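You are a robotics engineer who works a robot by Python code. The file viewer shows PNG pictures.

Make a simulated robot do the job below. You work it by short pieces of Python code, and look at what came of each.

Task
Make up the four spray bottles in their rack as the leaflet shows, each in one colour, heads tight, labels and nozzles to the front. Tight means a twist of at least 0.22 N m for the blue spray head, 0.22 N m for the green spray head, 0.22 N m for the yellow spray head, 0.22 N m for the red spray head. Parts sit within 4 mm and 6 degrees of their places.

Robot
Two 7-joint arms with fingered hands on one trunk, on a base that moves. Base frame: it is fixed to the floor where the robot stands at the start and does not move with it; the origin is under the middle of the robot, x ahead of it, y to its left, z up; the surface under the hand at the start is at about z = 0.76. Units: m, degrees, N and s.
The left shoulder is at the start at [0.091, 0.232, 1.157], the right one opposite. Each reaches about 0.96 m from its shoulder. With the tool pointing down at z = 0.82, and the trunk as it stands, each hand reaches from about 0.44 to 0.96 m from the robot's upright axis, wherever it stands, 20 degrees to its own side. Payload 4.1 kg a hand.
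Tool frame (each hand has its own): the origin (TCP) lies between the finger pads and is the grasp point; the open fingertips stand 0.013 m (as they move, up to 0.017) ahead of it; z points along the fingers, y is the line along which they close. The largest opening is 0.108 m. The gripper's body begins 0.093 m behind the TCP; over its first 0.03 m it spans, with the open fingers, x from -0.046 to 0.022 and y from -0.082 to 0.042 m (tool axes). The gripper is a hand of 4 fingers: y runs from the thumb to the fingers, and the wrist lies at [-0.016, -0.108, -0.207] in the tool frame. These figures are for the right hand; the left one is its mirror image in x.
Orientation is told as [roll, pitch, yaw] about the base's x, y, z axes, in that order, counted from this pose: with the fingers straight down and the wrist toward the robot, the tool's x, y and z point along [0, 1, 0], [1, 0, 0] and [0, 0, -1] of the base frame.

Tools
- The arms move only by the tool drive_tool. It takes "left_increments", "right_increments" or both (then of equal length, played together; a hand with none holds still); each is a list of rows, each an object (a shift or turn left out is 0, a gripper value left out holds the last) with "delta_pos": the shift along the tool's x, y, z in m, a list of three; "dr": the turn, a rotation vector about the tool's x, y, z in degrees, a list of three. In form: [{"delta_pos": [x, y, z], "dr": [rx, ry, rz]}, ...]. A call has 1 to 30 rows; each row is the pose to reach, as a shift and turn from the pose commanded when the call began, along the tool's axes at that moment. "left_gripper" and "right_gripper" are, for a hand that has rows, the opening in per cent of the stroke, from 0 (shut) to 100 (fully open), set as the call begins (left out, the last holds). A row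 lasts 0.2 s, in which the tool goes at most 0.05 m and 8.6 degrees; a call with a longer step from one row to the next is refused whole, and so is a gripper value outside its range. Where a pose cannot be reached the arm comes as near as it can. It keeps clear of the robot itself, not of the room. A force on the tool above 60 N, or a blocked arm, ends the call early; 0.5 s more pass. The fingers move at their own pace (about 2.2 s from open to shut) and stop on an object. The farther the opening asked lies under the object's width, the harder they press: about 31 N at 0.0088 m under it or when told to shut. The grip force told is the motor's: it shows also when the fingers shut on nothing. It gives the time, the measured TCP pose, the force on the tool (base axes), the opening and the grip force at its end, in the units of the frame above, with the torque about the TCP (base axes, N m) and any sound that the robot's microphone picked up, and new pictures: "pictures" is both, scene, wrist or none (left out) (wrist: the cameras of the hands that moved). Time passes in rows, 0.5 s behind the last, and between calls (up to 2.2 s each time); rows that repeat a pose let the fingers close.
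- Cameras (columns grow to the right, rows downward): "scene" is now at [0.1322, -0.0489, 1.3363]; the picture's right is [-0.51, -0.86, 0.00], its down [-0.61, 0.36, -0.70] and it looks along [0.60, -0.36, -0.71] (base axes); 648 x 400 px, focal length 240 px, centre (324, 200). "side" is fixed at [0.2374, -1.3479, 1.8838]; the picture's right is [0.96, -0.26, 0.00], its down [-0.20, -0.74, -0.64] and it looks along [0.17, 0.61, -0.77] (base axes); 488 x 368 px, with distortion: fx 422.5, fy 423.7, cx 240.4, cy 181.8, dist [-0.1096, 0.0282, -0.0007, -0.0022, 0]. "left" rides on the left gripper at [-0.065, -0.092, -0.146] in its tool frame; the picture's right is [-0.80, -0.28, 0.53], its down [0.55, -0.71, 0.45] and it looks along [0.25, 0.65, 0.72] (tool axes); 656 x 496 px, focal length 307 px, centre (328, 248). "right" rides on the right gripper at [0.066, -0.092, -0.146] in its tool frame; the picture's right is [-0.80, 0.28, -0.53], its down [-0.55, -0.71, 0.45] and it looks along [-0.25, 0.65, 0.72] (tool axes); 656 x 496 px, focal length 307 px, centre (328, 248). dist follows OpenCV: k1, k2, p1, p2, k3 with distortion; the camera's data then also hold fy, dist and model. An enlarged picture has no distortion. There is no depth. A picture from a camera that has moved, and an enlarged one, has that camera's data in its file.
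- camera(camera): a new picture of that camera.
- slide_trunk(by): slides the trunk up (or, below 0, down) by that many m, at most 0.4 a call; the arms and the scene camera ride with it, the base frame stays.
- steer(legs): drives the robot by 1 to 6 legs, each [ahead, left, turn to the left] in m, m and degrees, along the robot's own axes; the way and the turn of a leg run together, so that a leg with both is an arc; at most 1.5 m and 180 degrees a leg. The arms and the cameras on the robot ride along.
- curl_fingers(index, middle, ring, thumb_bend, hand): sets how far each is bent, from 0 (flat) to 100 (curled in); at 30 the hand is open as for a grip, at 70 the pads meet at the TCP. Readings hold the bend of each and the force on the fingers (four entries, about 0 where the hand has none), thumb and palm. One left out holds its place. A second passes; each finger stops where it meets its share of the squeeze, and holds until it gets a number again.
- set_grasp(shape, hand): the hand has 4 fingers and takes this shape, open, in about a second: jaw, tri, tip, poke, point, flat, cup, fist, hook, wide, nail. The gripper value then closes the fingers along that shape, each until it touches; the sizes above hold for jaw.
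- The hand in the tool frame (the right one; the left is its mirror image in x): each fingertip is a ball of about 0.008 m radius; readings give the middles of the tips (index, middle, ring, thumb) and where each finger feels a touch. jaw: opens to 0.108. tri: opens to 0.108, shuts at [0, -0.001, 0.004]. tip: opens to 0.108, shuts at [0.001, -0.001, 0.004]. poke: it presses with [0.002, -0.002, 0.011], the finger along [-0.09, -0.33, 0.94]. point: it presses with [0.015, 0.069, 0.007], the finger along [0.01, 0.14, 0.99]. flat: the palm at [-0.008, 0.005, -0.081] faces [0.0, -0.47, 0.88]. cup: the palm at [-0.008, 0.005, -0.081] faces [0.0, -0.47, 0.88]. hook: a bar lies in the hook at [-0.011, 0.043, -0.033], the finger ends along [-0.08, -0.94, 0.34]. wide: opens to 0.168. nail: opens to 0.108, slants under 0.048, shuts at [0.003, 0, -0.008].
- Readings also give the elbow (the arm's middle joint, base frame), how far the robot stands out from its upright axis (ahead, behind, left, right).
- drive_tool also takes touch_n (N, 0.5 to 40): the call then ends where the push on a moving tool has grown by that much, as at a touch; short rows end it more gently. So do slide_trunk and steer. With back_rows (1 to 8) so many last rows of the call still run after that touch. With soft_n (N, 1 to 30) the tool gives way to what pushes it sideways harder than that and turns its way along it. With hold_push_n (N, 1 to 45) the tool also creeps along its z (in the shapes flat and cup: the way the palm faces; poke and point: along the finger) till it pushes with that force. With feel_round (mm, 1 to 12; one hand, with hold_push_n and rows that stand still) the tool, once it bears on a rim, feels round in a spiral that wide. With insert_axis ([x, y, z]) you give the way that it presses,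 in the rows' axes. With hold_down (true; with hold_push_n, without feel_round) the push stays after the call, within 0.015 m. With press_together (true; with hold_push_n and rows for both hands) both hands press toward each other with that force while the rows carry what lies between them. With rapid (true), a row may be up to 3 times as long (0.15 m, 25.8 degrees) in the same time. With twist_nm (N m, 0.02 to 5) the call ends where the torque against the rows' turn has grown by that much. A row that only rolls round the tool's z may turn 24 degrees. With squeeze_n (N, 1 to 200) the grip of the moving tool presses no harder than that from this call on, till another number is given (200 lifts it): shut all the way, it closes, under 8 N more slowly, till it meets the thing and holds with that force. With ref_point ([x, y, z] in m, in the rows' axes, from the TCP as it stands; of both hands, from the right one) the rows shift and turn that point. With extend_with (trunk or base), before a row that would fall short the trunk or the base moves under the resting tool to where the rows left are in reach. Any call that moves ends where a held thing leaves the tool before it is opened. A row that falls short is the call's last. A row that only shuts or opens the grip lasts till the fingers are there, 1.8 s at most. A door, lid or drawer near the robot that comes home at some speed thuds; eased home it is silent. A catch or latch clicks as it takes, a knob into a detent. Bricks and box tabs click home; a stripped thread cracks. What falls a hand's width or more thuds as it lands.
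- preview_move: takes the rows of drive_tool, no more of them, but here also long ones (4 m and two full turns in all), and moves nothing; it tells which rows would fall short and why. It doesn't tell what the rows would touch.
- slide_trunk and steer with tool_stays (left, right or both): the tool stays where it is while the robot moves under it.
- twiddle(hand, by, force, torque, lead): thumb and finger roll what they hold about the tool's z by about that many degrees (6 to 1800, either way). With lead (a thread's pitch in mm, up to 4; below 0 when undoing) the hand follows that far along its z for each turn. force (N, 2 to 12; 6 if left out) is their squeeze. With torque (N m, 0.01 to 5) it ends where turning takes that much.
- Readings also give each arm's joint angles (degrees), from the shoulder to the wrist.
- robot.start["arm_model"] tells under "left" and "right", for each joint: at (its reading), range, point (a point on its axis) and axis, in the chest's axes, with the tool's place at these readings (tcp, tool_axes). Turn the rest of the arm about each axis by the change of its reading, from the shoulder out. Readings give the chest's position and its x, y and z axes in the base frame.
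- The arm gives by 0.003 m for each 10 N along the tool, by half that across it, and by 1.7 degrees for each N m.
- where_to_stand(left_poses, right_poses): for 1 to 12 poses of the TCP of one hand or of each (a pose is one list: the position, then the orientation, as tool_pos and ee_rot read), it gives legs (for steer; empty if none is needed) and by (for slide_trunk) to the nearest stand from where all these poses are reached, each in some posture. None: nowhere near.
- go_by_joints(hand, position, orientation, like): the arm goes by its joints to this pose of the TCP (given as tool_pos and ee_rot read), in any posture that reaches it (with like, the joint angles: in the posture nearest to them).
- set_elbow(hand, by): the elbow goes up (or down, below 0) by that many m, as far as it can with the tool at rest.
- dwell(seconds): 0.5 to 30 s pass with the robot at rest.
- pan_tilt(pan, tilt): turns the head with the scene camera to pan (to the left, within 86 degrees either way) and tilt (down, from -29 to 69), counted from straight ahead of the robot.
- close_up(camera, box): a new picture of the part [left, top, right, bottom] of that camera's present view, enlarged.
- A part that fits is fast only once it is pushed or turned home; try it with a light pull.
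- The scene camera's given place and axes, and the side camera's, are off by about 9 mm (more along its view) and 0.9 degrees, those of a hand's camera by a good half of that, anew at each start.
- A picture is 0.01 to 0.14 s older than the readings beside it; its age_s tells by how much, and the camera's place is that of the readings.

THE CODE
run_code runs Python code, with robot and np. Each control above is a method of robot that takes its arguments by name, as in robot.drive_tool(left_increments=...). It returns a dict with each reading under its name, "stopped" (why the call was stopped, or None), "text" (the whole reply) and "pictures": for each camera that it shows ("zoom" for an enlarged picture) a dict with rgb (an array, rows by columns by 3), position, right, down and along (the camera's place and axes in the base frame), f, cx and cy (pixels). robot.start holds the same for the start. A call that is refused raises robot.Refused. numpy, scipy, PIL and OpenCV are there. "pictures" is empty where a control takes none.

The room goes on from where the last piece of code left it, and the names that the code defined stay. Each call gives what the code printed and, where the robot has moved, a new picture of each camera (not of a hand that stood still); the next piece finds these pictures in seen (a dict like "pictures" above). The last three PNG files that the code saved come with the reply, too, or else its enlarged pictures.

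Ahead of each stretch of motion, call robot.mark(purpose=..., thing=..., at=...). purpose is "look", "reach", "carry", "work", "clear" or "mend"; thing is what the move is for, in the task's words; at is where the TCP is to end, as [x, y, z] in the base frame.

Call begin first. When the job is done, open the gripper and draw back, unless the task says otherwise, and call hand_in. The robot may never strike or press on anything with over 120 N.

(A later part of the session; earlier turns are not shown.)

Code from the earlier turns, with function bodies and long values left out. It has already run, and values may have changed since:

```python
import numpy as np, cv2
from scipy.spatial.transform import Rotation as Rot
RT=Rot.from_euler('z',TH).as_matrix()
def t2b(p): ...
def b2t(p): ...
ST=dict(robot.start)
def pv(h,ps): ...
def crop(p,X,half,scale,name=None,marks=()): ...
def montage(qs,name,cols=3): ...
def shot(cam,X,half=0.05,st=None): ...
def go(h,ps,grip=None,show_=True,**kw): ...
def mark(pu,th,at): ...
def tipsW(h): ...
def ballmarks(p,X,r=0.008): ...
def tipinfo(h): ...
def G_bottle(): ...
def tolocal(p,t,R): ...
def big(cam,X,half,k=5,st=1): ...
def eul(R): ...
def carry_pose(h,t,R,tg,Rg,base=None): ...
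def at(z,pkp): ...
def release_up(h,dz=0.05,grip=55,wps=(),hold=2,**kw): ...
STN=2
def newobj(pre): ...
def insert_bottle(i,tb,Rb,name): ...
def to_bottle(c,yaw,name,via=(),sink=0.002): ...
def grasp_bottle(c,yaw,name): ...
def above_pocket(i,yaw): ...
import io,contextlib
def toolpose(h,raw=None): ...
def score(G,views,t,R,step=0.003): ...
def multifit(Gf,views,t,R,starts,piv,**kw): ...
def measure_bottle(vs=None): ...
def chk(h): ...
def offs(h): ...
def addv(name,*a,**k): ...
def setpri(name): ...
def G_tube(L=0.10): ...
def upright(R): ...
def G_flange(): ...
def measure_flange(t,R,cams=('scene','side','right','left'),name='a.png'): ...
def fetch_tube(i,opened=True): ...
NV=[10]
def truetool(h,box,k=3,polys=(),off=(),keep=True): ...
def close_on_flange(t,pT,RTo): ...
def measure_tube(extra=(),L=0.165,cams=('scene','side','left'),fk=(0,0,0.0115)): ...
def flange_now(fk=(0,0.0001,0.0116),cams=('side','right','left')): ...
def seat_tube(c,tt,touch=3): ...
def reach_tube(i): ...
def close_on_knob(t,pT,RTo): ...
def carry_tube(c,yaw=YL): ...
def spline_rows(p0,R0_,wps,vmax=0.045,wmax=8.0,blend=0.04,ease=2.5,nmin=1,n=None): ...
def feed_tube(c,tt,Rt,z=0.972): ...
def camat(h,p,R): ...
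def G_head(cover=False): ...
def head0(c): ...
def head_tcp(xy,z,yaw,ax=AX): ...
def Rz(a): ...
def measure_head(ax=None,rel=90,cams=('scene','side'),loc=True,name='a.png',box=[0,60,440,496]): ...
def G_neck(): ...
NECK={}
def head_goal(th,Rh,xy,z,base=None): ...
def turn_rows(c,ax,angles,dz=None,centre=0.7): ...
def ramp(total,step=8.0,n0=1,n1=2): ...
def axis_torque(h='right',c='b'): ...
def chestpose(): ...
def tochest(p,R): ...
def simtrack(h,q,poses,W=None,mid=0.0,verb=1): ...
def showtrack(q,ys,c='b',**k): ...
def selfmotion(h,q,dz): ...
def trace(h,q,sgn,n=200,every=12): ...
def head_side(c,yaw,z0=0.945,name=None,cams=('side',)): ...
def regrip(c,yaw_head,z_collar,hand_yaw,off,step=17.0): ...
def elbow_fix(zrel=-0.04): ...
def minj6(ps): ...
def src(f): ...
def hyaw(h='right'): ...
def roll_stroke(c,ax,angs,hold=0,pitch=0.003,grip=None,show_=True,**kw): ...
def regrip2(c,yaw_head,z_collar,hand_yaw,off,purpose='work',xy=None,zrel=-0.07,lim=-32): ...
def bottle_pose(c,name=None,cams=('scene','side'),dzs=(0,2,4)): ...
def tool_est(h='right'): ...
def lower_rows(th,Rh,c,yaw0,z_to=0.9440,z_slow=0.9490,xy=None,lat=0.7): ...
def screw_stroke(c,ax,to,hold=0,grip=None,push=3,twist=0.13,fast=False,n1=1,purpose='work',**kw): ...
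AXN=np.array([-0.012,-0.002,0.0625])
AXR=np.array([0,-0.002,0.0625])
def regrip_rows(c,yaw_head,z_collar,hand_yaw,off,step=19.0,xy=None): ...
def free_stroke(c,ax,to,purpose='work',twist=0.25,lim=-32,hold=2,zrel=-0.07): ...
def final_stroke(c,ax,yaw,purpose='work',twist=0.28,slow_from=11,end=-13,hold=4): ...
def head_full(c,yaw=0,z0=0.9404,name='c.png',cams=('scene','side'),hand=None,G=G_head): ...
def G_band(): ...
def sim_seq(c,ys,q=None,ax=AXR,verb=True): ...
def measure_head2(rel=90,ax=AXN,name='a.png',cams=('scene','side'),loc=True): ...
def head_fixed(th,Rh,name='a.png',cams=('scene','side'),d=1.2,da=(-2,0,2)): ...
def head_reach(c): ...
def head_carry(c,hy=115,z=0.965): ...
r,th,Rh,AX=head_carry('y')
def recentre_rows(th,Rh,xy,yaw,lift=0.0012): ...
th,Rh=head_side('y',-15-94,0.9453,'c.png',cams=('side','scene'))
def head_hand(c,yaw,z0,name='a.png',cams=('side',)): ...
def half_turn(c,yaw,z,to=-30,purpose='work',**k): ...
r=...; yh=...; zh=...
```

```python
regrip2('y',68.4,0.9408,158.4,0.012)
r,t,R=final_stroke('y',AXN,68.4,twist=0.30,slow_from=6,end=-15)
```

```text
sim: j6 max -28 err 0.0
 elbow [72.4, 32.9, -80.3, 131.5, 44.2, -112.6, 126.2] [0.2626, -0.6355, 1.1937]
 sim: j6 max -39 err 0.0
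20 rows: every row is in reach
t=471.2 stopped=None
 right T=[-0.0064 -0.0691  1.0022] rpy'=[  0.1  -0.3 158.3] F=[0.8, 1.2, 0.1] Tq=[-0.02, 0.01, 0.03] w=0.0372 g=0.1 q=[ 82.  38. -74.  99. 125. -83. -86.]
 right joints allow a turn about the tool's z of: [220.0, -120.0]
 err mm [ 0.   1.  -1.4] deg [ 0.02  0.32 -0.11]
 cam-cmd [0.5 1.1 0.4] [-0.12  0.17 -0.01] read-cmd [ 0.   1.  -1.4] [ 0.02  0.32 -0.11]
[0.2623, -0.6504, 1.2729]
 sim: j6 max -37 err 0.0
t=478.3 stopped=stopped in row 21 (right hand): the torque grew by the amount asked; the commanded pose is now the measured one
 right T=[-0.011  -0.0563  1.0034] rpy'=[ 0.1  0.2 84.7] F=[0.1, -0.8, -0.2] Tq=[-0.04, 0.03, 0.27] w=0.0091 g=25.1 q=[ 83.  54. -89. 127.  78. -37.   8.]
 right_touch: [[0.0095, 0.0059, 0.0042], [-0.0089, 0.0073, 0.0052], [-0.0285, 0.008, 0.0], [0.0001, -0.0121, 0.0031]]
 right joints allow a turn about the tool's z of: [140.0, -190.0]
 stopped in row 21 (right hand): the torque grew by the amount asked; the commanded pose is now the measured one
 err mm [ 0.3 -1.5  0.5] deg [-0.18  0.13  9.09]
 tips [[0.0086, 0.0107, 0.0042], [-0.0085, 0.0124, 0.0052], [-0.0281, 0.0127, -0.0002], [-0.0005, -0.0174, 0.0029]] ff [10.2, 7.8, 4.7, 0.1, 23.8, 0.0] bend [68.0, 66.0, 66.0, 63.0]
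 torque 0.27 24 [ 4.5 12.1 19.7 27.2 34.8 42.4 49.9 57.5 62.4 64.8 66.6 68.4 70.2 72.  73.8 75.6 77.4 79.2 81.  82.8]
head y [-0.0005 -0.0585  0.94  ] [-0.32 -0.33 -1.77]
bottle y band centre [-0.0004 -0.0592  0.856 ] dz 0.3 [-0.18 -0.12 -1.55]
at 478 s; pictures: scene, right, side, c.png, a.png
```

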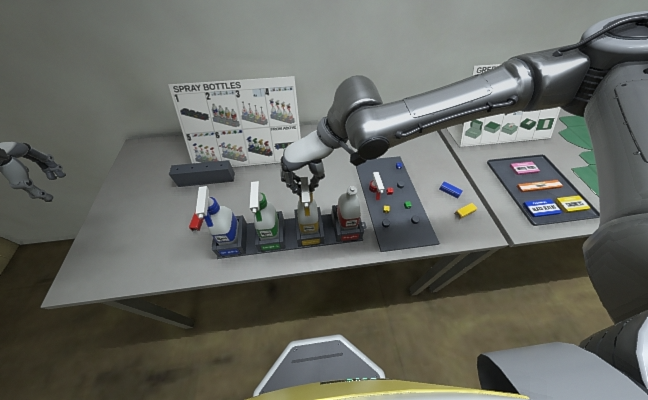

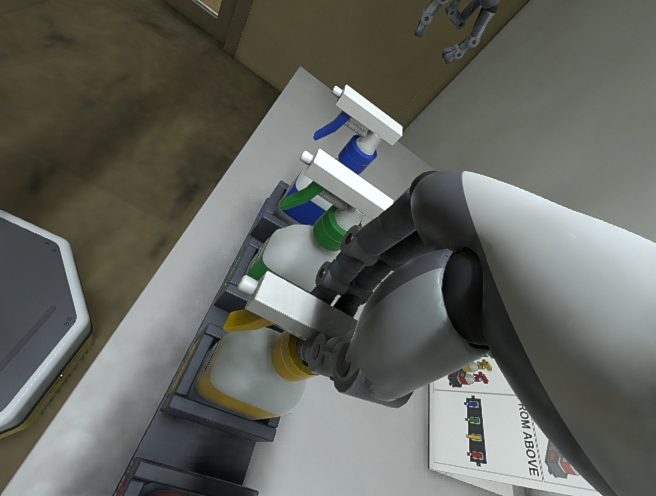

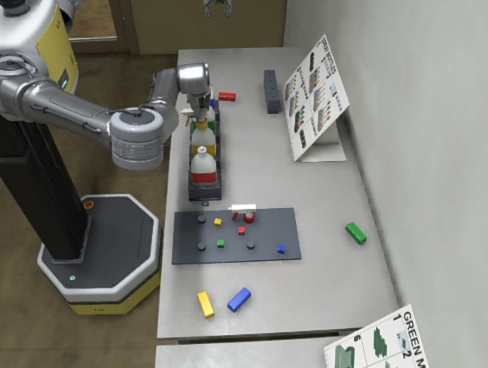

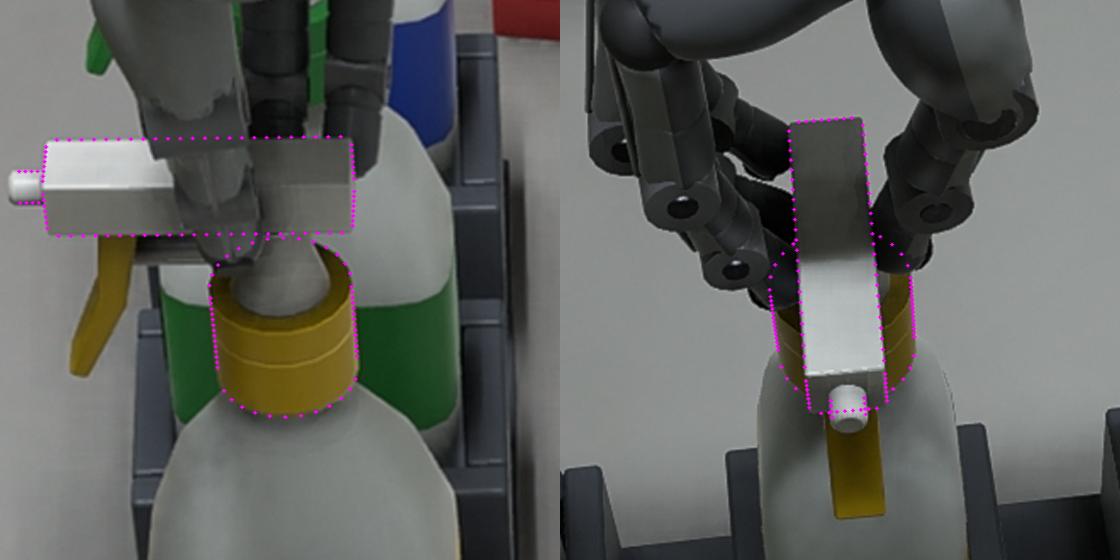

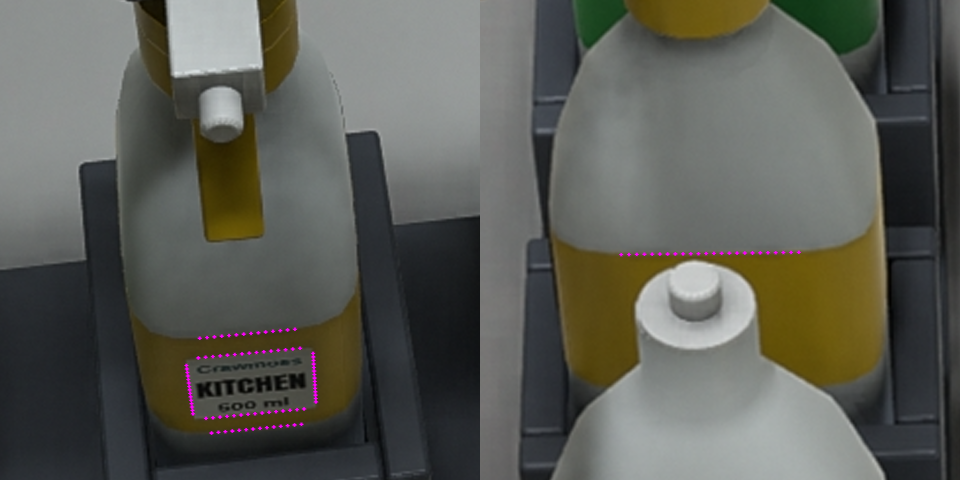

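```python
ps,tg=head_reach('r');assert pv('right',ps);j=minj6(ps)
o=simtrack('right',np.radians(ST['right_joint angles']),ps)
for x,p_ in list(zip(o,ps))[2::3]+[(o[-1],ps[-1])]:print(b2t(p_[0]),x[0].round(),'%.3f'%x[1],x[2].round(2))
if j<-30:
    mark('reach','red spray head',tg)
    r=go('right',ps,grip=40);chk('right')
    qs=[crop(shot(cam,head0('r')+[0,0,0.05],0.07,STN),head0('r')+[0,0,0.05],0.07,4) for cam in('scene','side')]
    montage(qs,'a.png',cols=2)
    t,R=head_full('y',-1);tb,Rb=bottle_pose('y');tb,Rb=bottle_pose('r','b.png')
```

```text
17 rows: every row is in reach
 sim: j6 max -36 err 0.0
[-0.0113 -0.0561  1.0128] [ 83.  55. -89. 127.  80. -37.   7.] 0.000 [ 0.41 -0.44  0.05]
[ 0.0297 -0.1304  1.0521] [ 85.  64. -83. 121. 104. -42. -18.] 0.000 [ 0.37 -0.48  0.08]
[ 0.095  -0.2484  1.0469] [ 79.  68. -76. 103. 122. -55. -48.] 0.000 [ 0.35 -0.51  0.06]
[ 0.1281 -0.3083  0.9495] [ 70.  63. -76.  87. 124. -58. -66.] 0.000 [ 0.36 -0.5   0.  ]
[ 0.1281 -0.3083  0.8404] [ 62.  55. -77.  78. 122. -53. -74.] 0.000 [ 0.37 -0.48 -0.06]
[ 0.1281 -0.3083  0.8276] [ 61.  54. -77.  77. 121. -53. -75.] 0.000 [ 0.37 -0.48 -0.07]
t=483.3 stopped=None
 right T=[ 0.1302 -0.3076  0.8297] rpy'=[ 0.1 -0.1 90.1] F=[-0.1, 0.3, 0.4] Tq=[-0.01, -0.01, -0.01] w=0.0442 g=0.0 q=[ 61.  55. -77.  78. 121. -53. -74.]
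 right joints allow a turn about the tool's z of: [30.0, -120.0]
 err mm [2.1 0.7 2.1] deg [0.1  0.1  0.09]
 cam-cmd [2.  1.6 0.5] [-0.1   0.15  0.07] read-cmd [2.1 0.7 2.1] [0.1  0.1  0.09]
head y [-0.0001 -0.0599  0.9399] [ 0.17 -0.12 -1.29]
bottle y band centre [-0.0002 -0.0599  0.8557] dz -0.0 [ 0.15  0.05 -1.52]
bottle r band centre [ 0.0001 -0.1799  0.8571] dz 1.4 [-0.25 -0.11  0.34]
at 483 s; pictures: scene, right, side, a.png, c.png, b.png
```

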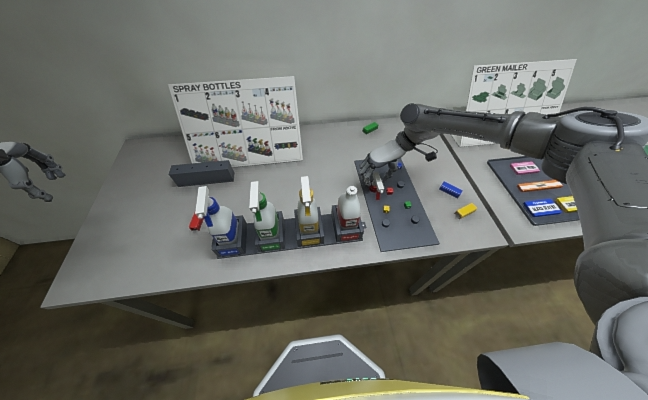

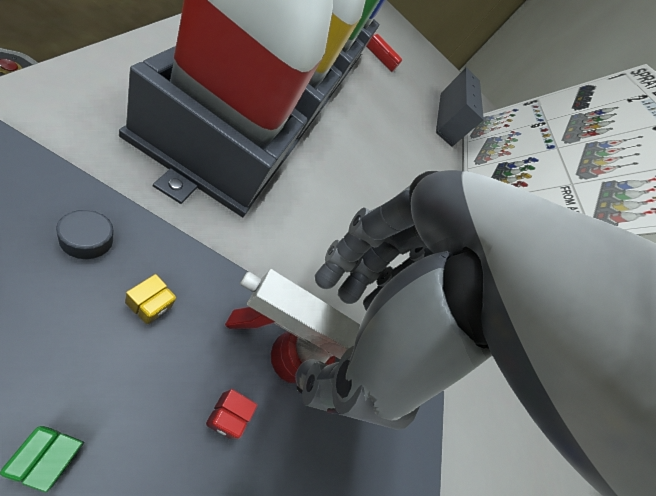

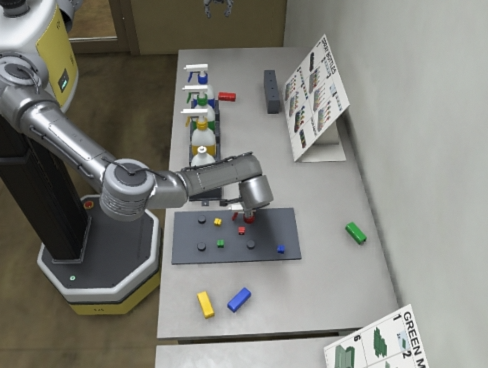

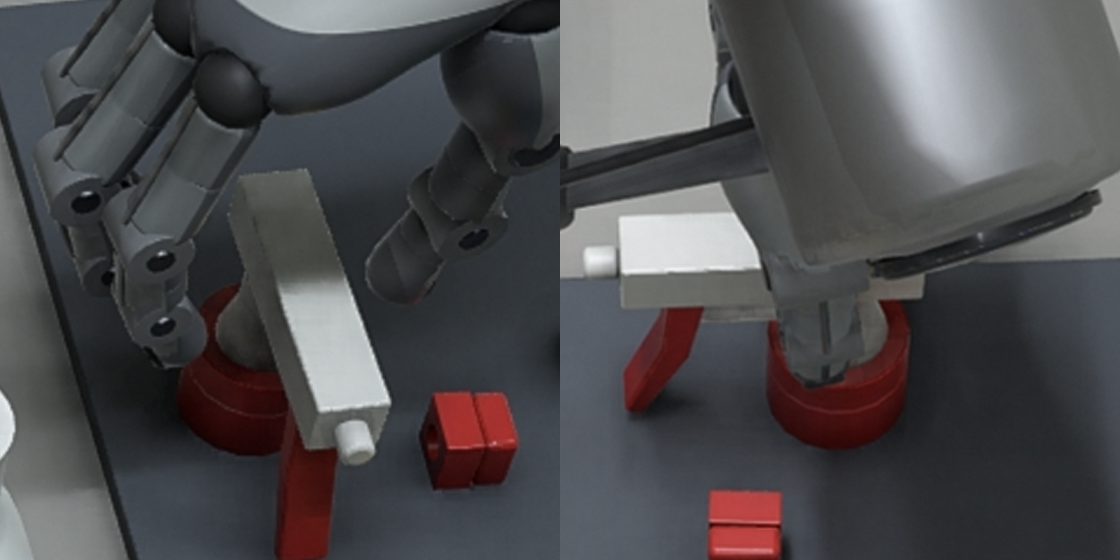

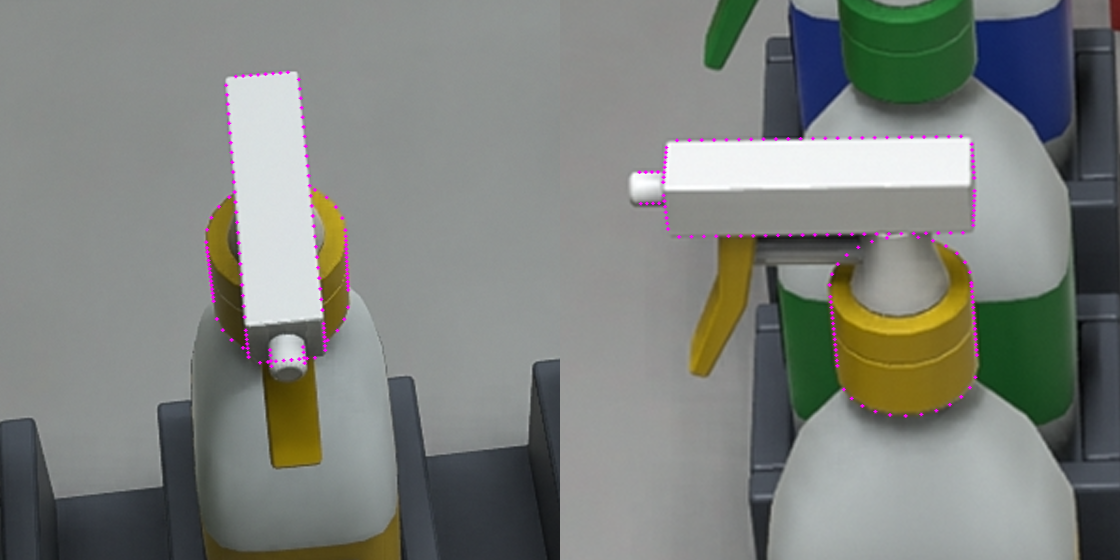

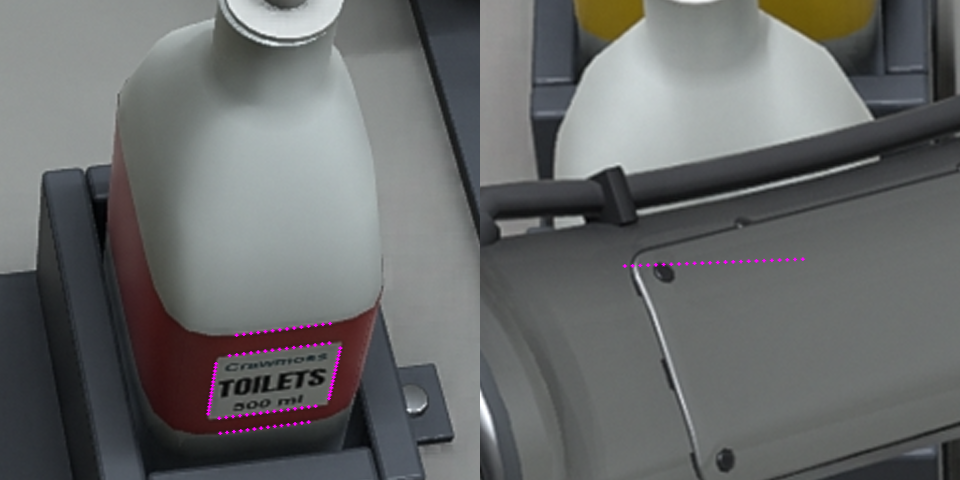

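```python
pT,RTo,capview2=truetool('right',[0,0,460,496],4,polys=[[(235,265),(275,255),(370,320),(340,400),(265,385),(225,330)]]);print('right%d'%NV[0])
def G_nk():
    G=Model();fr=G.frame(0,0,0,0);G.box('nk.c',fr,[-0.0135,-0.0135,-0.016],[0.0135,0.0135,-0.002],0.0135);G.prims[-1]['axis']=2;return G
vs=[shot(cam,NECK['r'],0.035,STN) for cam in('scene','side')]
tn,Rn=multifit(G_nk,vs,NECK['r'].copy(),RT.copy(),[(dx,dy,0,0,0,0) for dx in(-1,0,1) for dy in(-1,0,1)],piv=(0,0,0),sp=(0.002,0.002,0.0002),sr=0.1,rads=(2,1.5,1,0.7),name='c.png',half=0.03,scale=8,step=0.001);print('neck',b2t(tn))
tf,Rf=multifit(G_flange,vs,NECK['r'].copy(),RT.copy(),[(dx,dy,0,0,0,0) for dx in(-1,0,1) for dy in(-1,0,1)],piv=(0,0,0),sp=(0.002,0.002,0.0002),sr=0.1,rads=(2,1.5,1,0.7),step=0.001);print('flange',b2t(tf))
NECK['r'][:2]=0.6*tn[:2]+0.4*tf[:2]
r,th,Rh,AX=head_carry('r');print(AX);tb,Rb=bottle_pose('r','b.png')
```

```text
located right31 n 218 off mm [-0.6  0.5 -0.9] true-cmd [1.4 0.7 0.6] sd [0.2 0.2 0.2]
right31
 scores [14, 14, 14, 14, 14, 14, 14, 14, 14]
 fit n [25, 28] med 0.40 shift mm [-0.  0. -0.] rot [-0. -0.  0.] sd [0.2 0.2 0.2] [0.1 0.1 0.1]
neck [ 0.0008 -0.1802  0.958 ]
 scores [73, 73, 73, 73, 73, 73, 73, 73, 73]
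 fit n [50, 55] med 0.59 shift mm [-0. -0.  0.] rot [0. 0. 0.] sd [0.1 0.1 0.1] [0.1 0.1 0.1]
flange [ 0.0012 -0.181   0.958 ]
t=486.0 stopped=None
 right T=[ 0.1303 -0.3073  0.8299] rpy'=[ 0.1 -0.1 90.1] F=[-1.1, 0.3, -0.9] Tq=[-0.02, 0.0, 0.03] w=0.0113 g=24.6 q=[ 61.  55. -77.  78. 121. -53. -74.]
 left_mean force: [-0.02, 0.06, -0.11]
 right_mean force: [0.15, -0.17, 0.08]
 right_touch: [[0.0087, 0.0069, 0.0045], [-0.009, 0.0056, 0.0035], [-0.0271, 0.0034, 0.0001], [-0.0007, -0.0122, 0.0032]]
 right joints allow a turn about the tool's z of: [30.0, -120.0]
 err mm [2.1 1.  2.3] deg [0.1  0.1  0.09]
 tips [[0.0085, 0.0108, 0.0041], [-0.01, 0.0114, 0.0037], [-0.0267, 0.0093, 0.0001], [0.0, -0.0169, 0.0019]] ff [13.3, 5.7, 4.2, 0.0, 23.3, 0.0] bend [67.0, 68.0, 69.0, 62.0]
14 rows: every row is in reach
 sim: j6 max -53 err 0.0
[[0.139, -0.311, 0.883], [0.139, -0.311, 0.928], [0.138, -0.309, 0.973], [0.116, -0.289, 1.003], [0.083, -0.257, 1.005], [0.05, -0.227, 1.005], [0.02, -0.199, 1.005], [0.002, -0.181, 0.992], [0.001, -0.181, 0.974], [0.001, -0.181, 0.966], [0.001, -0.181, 0.965]]
t=489.3 stopped=None
 right T=[-0.0117 -0.1816  1.0297] rpy'=[  0.    0.1 114.9] F=[-0.6, 0.2, -0.4] Tq=[0.0, 0.0, 0.03] w=0.0103 g=25.0 q=[ 77.  65. -74. 118. 122. -60. -57.]
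 right_touch: [[0.0098, 0.0081, 0.0035], [-0.0087, 0.0047, 0.004], [-0.0277, 0.0042, -0.0001], [-0.0005, -0.0121, 0.0031]]
 right joints allow a turn about the tool's z of: [90.0, -150.0]
 err mm [-1.4  0.8  2.2] deg [-0.09 -0.04 -0.11]
 tips [[0.0085, 0.0108, 0.0041], [-0.01, 0.0114, 0.0037], [-0.0278, 0.009, -0.0004], [0.0003, -0.0171, 0.0029]] ff [13.3, 5.9, 3.9, 0.0, 23.1, 0.0] bend [67.0, 68.0, 69.0, 62.0]
 cam-cmd [-0.9  0.4  0.4] [-0.19  0.   -0.04] read-cmd [-1.4  0.8  2.2] [-0.09 -0.04 -0.11]
 scores [143, 142, 142, 142, 142, 141, 141, 141, 141, 141, 141, 141, 141, 141, 141, 141, 141, 141, 141, 141, 141, 141, 140, 140, 140, 140, 140, 140, 140, 139, 139, 135, 122, 90, 88, 85]
 fit n [92, 105] med 0.50 shift mm [-0. -0. -0.] rot [-0. -0.  0.] sd [0.1 0.1 0.1] [0.2 0.2 0.2]
collar [-0.     -0.1818  0.9646] [-1.4   0.15 22.05]
[-0.0102 -0.0044  0.0637]
bottle r band centre [ 0.0008 -0.1801  0.8559] dz 0.1 [-0.07 -0.03  0.45]
at 489 s; pictures: scene, right, side, c.png, a.png, b.png
```

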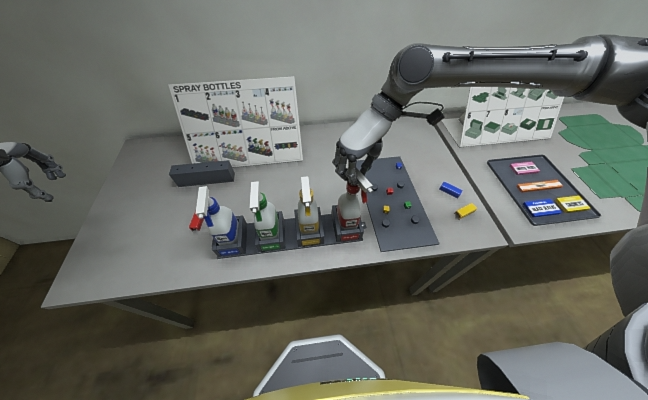

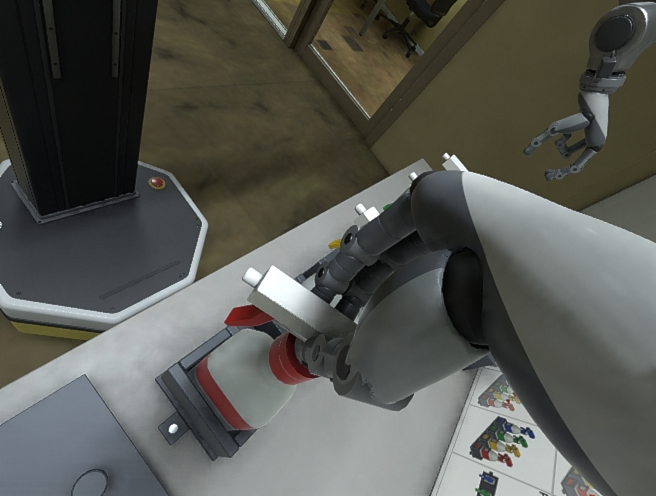

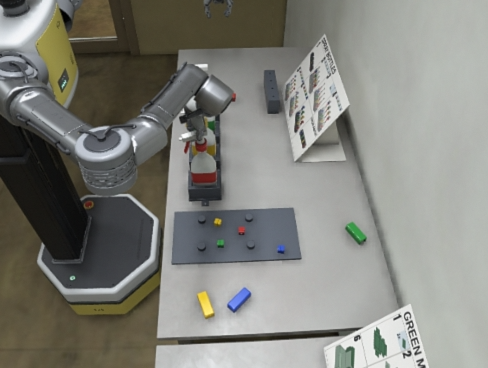

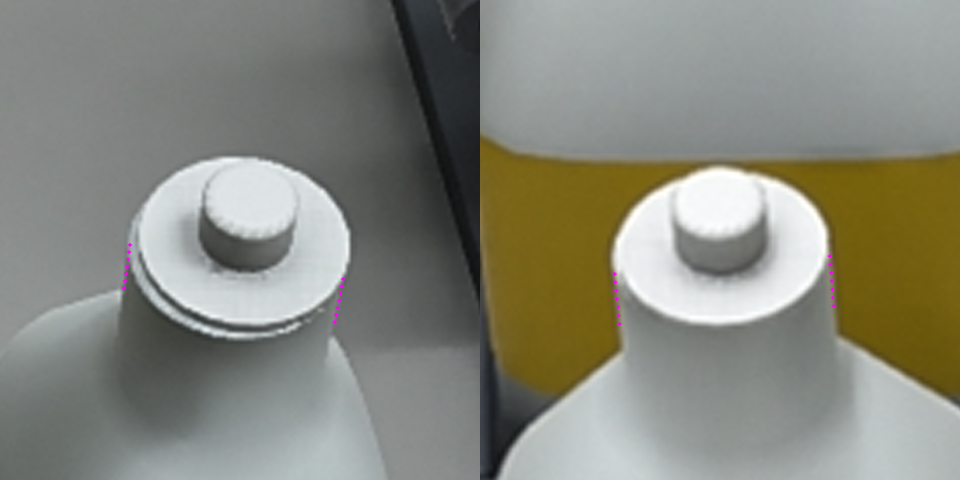

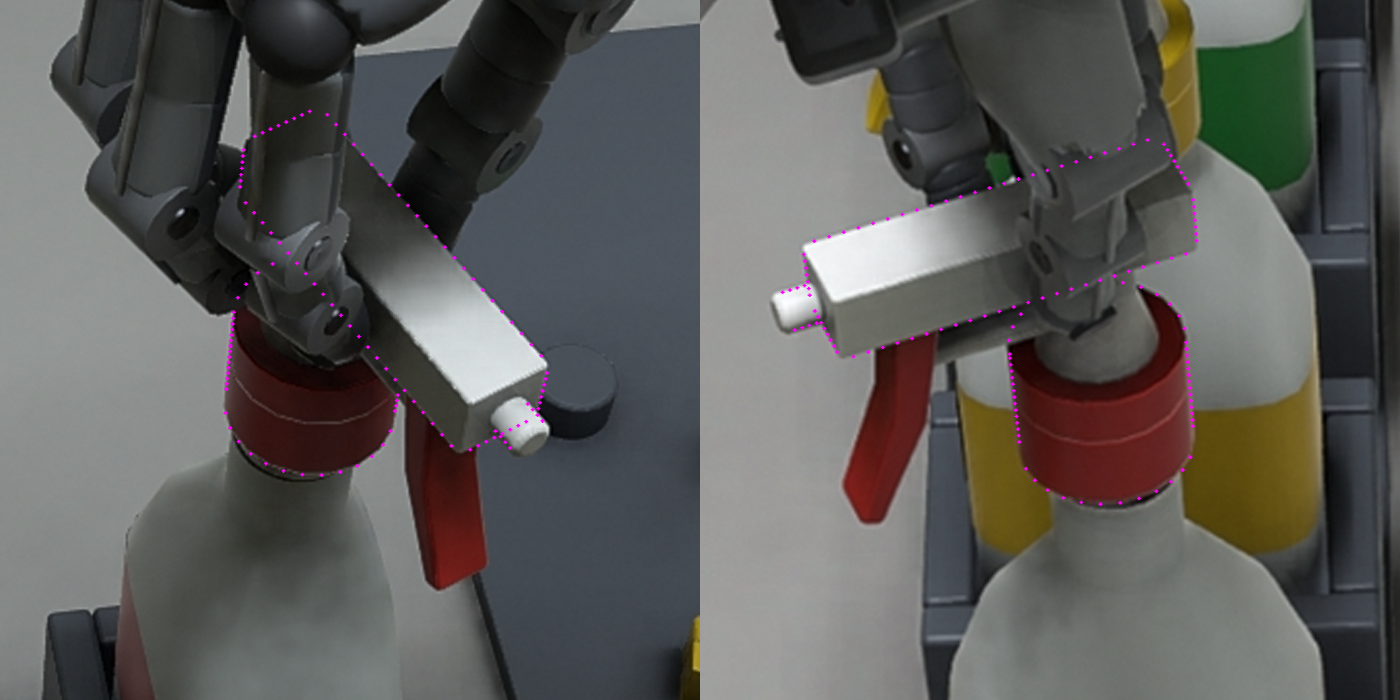

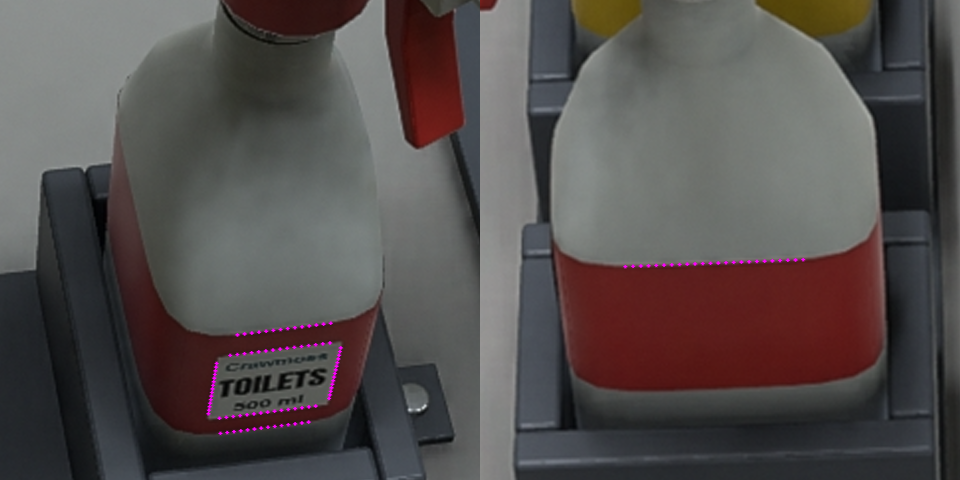

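```python
xy=t2b([0.0009,-0.1804,0])[:2];NECK['r'][:2]=xy
rv=Rot.from_matrix(Rz(20.5)@Rh.T).as_rotvec()
pts=[(0.5,0.9635),(0.9,0.962),(1,0.960),(1,0.958),(1,0.956),(1,0.9535),(1,0.951),(1,0.949)]+[(1,z) for z in np.arange(0.9484,0.9438,-0.0006)]
ps=[carry_pose('right',th,Rh,list(th[:2]+(xy-th[:2])*u)+[z],Rot.from_rotvec(rv*u).as_matrix()@Rh) for u,z in pts]
mark('carry','red spray head',ps[-1][0])
r=go('right',ps,touch_n=4);chk('right')
pe,Re=tool_est();th,Rh=head_fixed(pe+Re@AX,Rz(20.5),'c.png',da=(0,));tb,Rb=bottle_pose('r')
```

```text
t=491.1 stopped=stopped in row 7 (right hand): the force on the tool changed by as much as was asked; the commanded pose now lies on the row's line, as far along as the tool got
 right T=[-0.009  -0.1824  1.0194] rpy'=[ -0.2  -1.3 113.5] F=[-0.4, 0.7, -0.6] Tq=[0.01, -0.04, 0.0] w=0.0099 g=25.3 q=[ 77.  66. -76. 118. 122. -58. -57.]
 right_touch: [[0.0102, 0.0058, 0.0041], [-0.0101, 0.0043, 0.0044], [-0.0278, 0.0042, 0.0005], [-0.0005, -0.0121, 0.0026]]
 right joints allow a turn about the tool's z of: [170.0, -150.0]
 stopped in row 7 (right hand): the force on the tool changed by as much as was asked; the commanded pose now lies on the row's line, as far along as the tool got
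 err mm [-0.  -0.2 12.3] deg [-0.09 -0.01  0.04]
 cam-cmd [-0.1  0.1 -1.2] [-0.26 -0.02  0.11] read-cmd [ 0.1  0.2 -1.5] [-0.1  -0.02  0.04]
 scores [148, 146, 146, 145, 145, 144, 144, 144, 144]
 fit n [89, 106] med 0.53 shift mm [ 0.   0.1 -0.1] rot [-0.2  0.1  0.2] sd [0.1 0.1 0.1] [0.2 0.2 0.2]
collar [ 0.0026 -0.1812  0.9564] [ 0.05 -0.39 20.14]
bottle r band centre [ 0.0005 -0.1802  0.856 ] dz 0.3 [-0.07 -0.03  0.65]
at 491 s; pictures: scene, right, side, c.png
```

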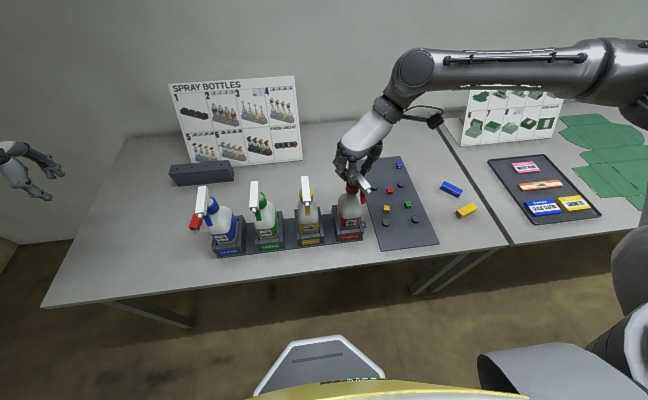

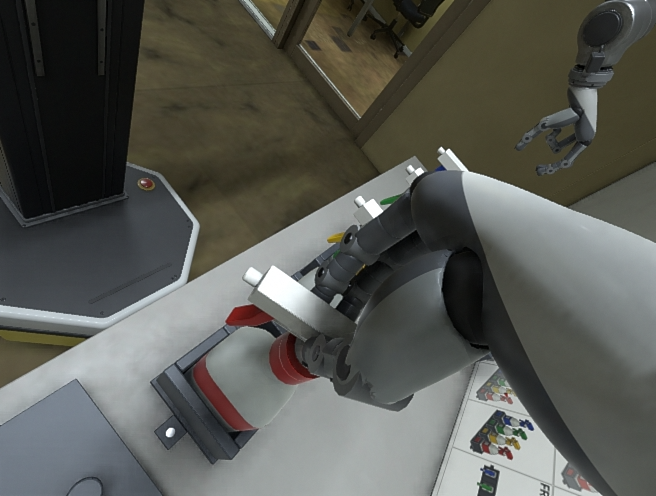

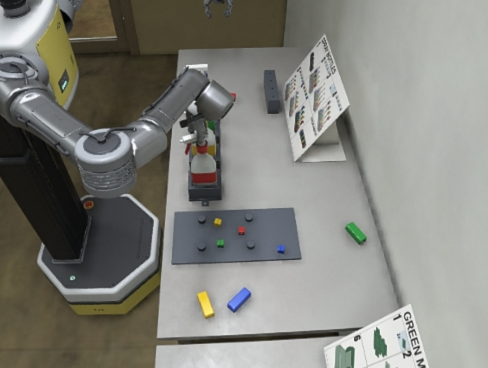

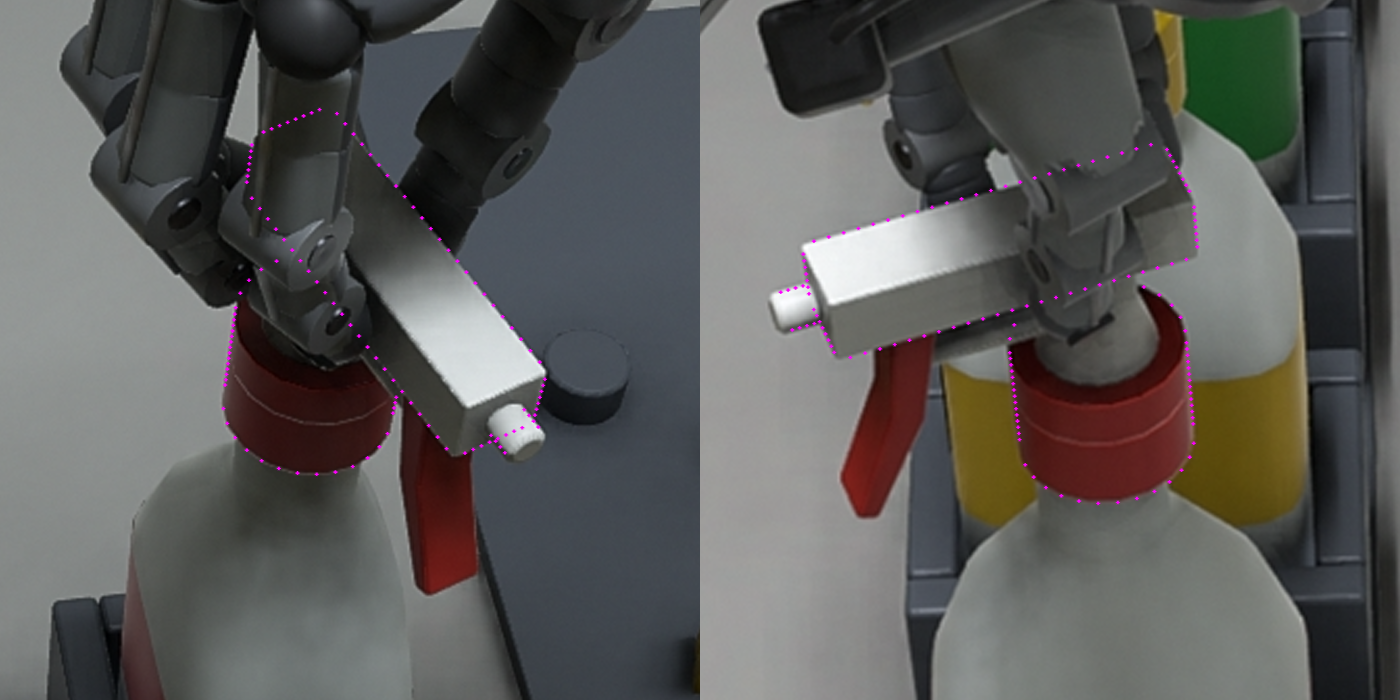

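```python
ps=recentre_rows(th,Rh,t2b([0.0008,-0.1803,0]),20.5)
mark('carry','red spray head',ps[-1][0])
r=go('right',ps,touch_n=4);chk('right')
pe,Re=tool_est();th,Rh=head_fixed(pe+Re@AX,Rz(20.5),'c.png',da=(0,));tb,Rb=bottle_pose('r')
sim_seq('r',[113,90,60,30,0,-15,0,30,60,90,120,160,120,90,60,30,0,-15]);
```

```text
t=494.6 stopped=None
 right T=[-0.0106 -0.1805  1.0106] rpy'=[ -0.   -1.2 113.6] F=[-1.4, -0.5, 2.0] Tq=[-0.01, 0.04, 0.02] w=0.0106 g=25.0 q=[ 76.  65. -76. 118. 121. -57. -57.]
 right_touch: [[0.0093, 0.0073, 0.0038], [-0.0104, 0.0053, 0.0038], [-0.0265, 0.0039, -0.0002], [0.0, -0.0122, 0.0029]]
 right joints allow a turn about the tool's z of: [180.0, -150.0]
 err mm [0.4 1.3 1.9] deg [-0.28  0.12 -0.22]
 cam-cmd [0.7 1.3 1.2] [-0.33  0.06 -0.24] read-cmd [0.4 1.3 1.9] [-0.28  0.12 -0.22]
 scores [144, 143, 143, 143, 143, 143, 143, 142, 142]
 fit n [90, 103] med 0.49 shift mm [ 0.  0. -0.] rot [-0.  0.  0.] sd [0.1 0.1 0.1] [0.2 0.2 0.2]
collar [ 0.0016 -0.1797  0.9466] [-0.07 -0.18 18.97]
bottle r band centre [ 0.001  -0.1797  0.856 ] dz 0.3 [-0.05  0.13  0.26]
   r 113 [ 76.  63. -76. 115. 121. -58. -57.] 0.000 [ 0.37 -0.49  0.04]
   r 90 [ 78.  69. -83. 124. 105. -42. -28.] 0.000 [ 0.34 -0.51  0.05]
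   r 60 [ 72.  72. -85. 134.  62. -39.  28.] 0.000 [ 0.32 -0.53  0.03]
   r 30 [ 64.  68. -79. 140.  39. -61.  68.] 0.000 [ 0.33 -0.53 -0.01]
   r 0 [ 64.  59. -78. 142.  35. -88.  98.] 0.000 [ 0.36 -0.49 -0.04]
   r -15 [  65.   54.  -78.  141.   38. -101.  112.] 0.000 [ 0.38 -0.47 -0.05]
   r 0 [ 64.  59. -78. 142.  35. -88.  98.] 0.000 [ 0.36 -0.49 -0.04]
   r 30 [ 64.  68. -79. 140.  39. -61.  68.] 0.000 [ 0.33 -0.53 -0.01]
   r 60 [ 72.  72. -85. 134.  62. -39.  28.] 0.000 [ 0.32 -0.53  0.04]
   r 90 [ 79.  69. -84. 124. 106. -41. -28.] 0.000 [ 0.35 -0.51  0.06]
   r 120 [ 78.  61. -77. 112. 124. -62. -65.] 0.000 [ 0.38 -0.48  0.04]
   r 160 [ 80.  51. -75. 102. 127. -88. -96.] 0.000 [ 0.42 -0.43  0.02]
   r 120 [ 78.  61. -77. 112. 124. -62. -65.] 0.000 [ 0.38 -0.48  0.04]
   r 90 [ 80.  69. -85. 124. 106. -41. -29.] 0.000 [ 0.35 -0.51  0.06]
   r 60 [ 74.  72. -87. 134.  62. -38.  29.] 0.000 [ 0.32 -0.53  0.04]
   r 30 [ 66.  68. -81. 140.  38. -60.  69.] 0.000 [ 0.33 -0.53 -0.  ]
   r 0 [ 66.  60. -80. 142.  35. -87.  99.] 0.000 [ 0.36 -0.49 -0.03]
   r -15 [  66.   55.  -79.  141.   38. -100.  113.] 0.000 [ 0.38 -0.47 -0.04]
at 495 s; pictures: scene, right, side, c.png
```

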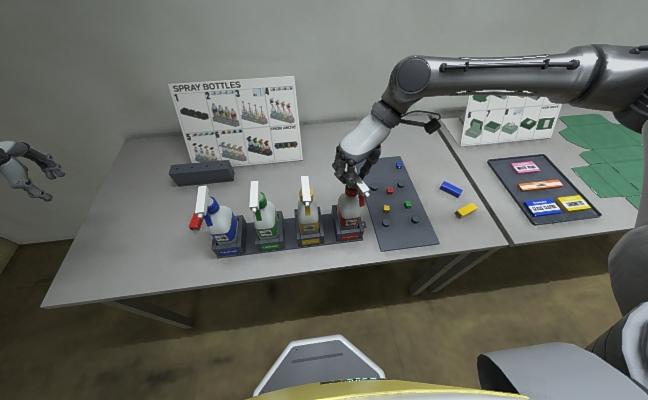

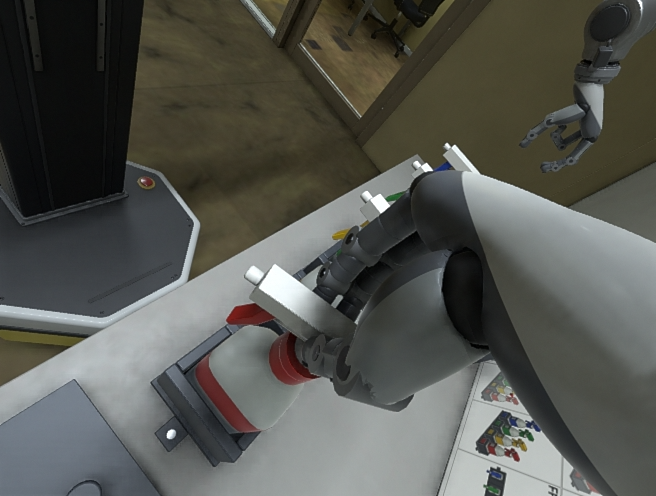

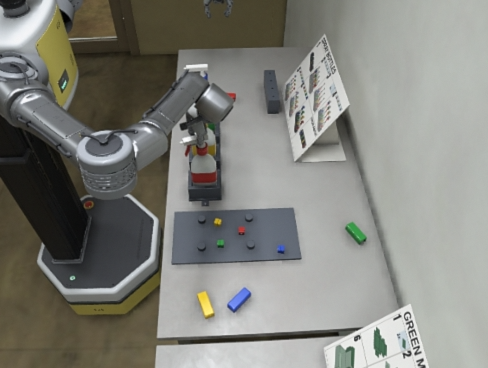

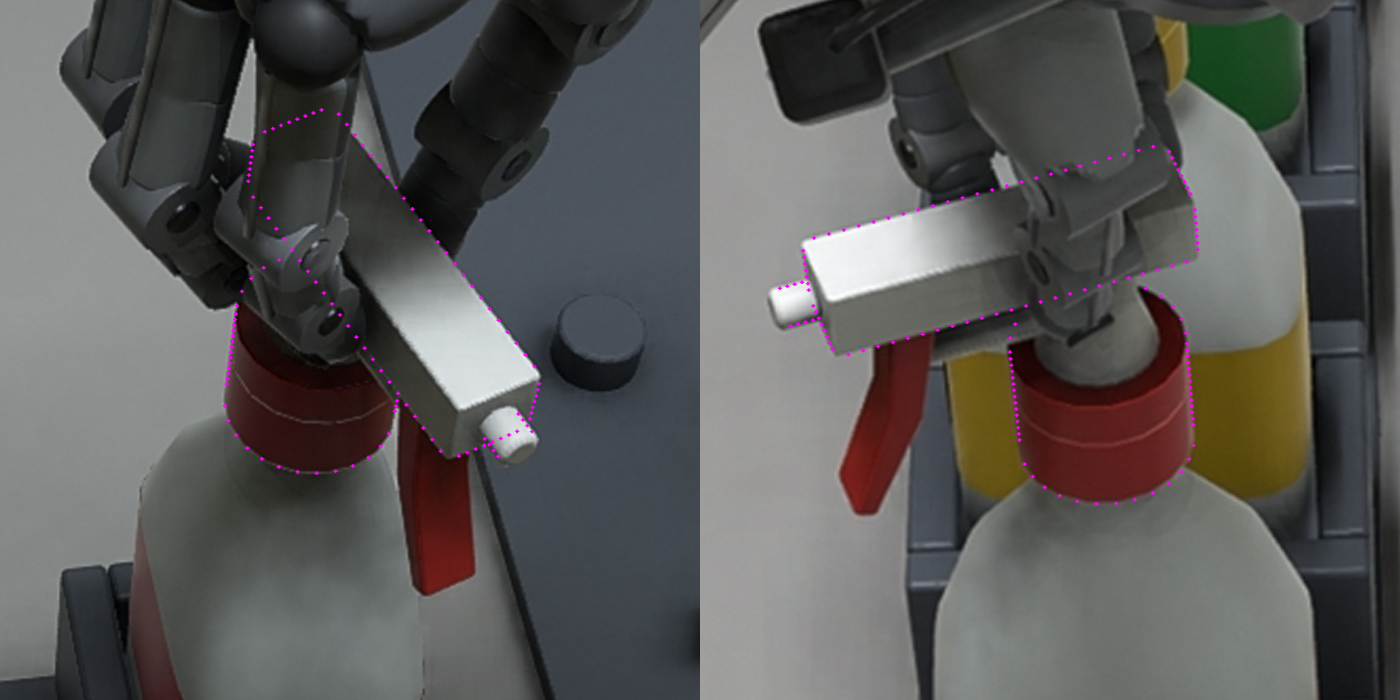

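```python
angs=ramp(hyaw()+20,8.4,1,1);assert pv('right',turn_rows('r',AX,angs))
r=screw_stroke('r',AX,-20)
th,Rh=head_side('r',-20-94,0.9453,'c.png',cams=('side',))
yh,zh=eul(Rh)[2],0.9454
if not r['stopped'] and abs(yh+114)<6:r,yh,zh=half_turn('r',yh,zh,to=-20)
```

```text
17 rows: every row is in reach
 sim: j6 max -34 err 0.0
t=498.5 stopped=None
 right T=[ 0.0083 -0.1691  1.0081] rpy'=[ -0.1  -1.4 -19.9] F=[-0.7, -0.2, 3.4] Tq=[-0.02, 0.02, 0.03] w=0.0107 g=25.1 q=[  62.   48.  -73.  140.   36. -110.  114.]
 right_touch: [[0.0077, 0.0057, 0.004], [-0.0098, 0.005, 0.0045], [-0.0279, 0.0024, 0.0002], [-0.0008, -0.0125, 0.003]]
 right joints allow a turn about the tool's z of: [40.0, -290.0]
 err mm [ 1.3  2.4 -0.6] deg [ 0.12 -0.04  0.09]
 torque 0.027
head r [ 0.0019 -0.1804  0.9491] [  -0.45   -0.1  -113.84]
 sim: j6 max -67 err 0.0
20 rows: every row is in reach
t=504.1 stopped=None
 right T=[-0.0017 -0.1793  1.0094] rpy'=[  0.2  -0.1 156.2] F=[0.1, 0.3, 0.4] Tq=[-0.01, -0.02, 0.0] w=0.0375 g=0.1 q=[ 74.  51. -68. 104. 124. -90. -89.]
 right joints allow a turn about the tool's z of: [220.0, -110.0]
 err mm [-0.8  0.3  1.2] deg [-0.14  0.17  0.03]
 cam-cmd [1.6 2.  0.1] [-0.19  0.02  0.12] read-cmd [-0.8  0.3  1.2] [-0.14  0.17  0.03]
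[0.2048, -0.726, 1.2629]
head r [ 0.001  -0.1807  0.9451] [   0.34    0.08 -114.06]
 free z 0.9451 expected 0.9454
 sim: j6 max -43 err 0.0
t=508.6 stopped=None
 right T=[ 0.003  -0.1803  1.0081] rpy'=[  0.    0.1 -19.8] F=[-0.8, -1.2, 2.2] Tq=[-0.04, -0.02, 0.06] w=0.0105 g=16.0 q=[  61.   51.  -73.  141.   38. -109.  114.]
 right_touch: [[0.009, 0.0055, 0.0045], [-0.0104, 0.005, 0.0039], [-0.0271, 0.0046, 0.0007], [-0.0005, -0.0124, 0.0032]]
 right joints allow a turn about the tool's z of: [50.0, -290.0]
 err mm [0.2 0.8 1.4] deg [0.03 0.09 0.19]
 torque 0.06 [9.4, 3.2, 4.0, 0.1, 16.7, 0.0]
head r [ 0.0012 -0.1803  0.9478] [ 0.05  0.1  69.69]
 head yaw -290.3 vs nominal -0.3
at 509 s; pictures: scene, right, side, b.png, c.png
```

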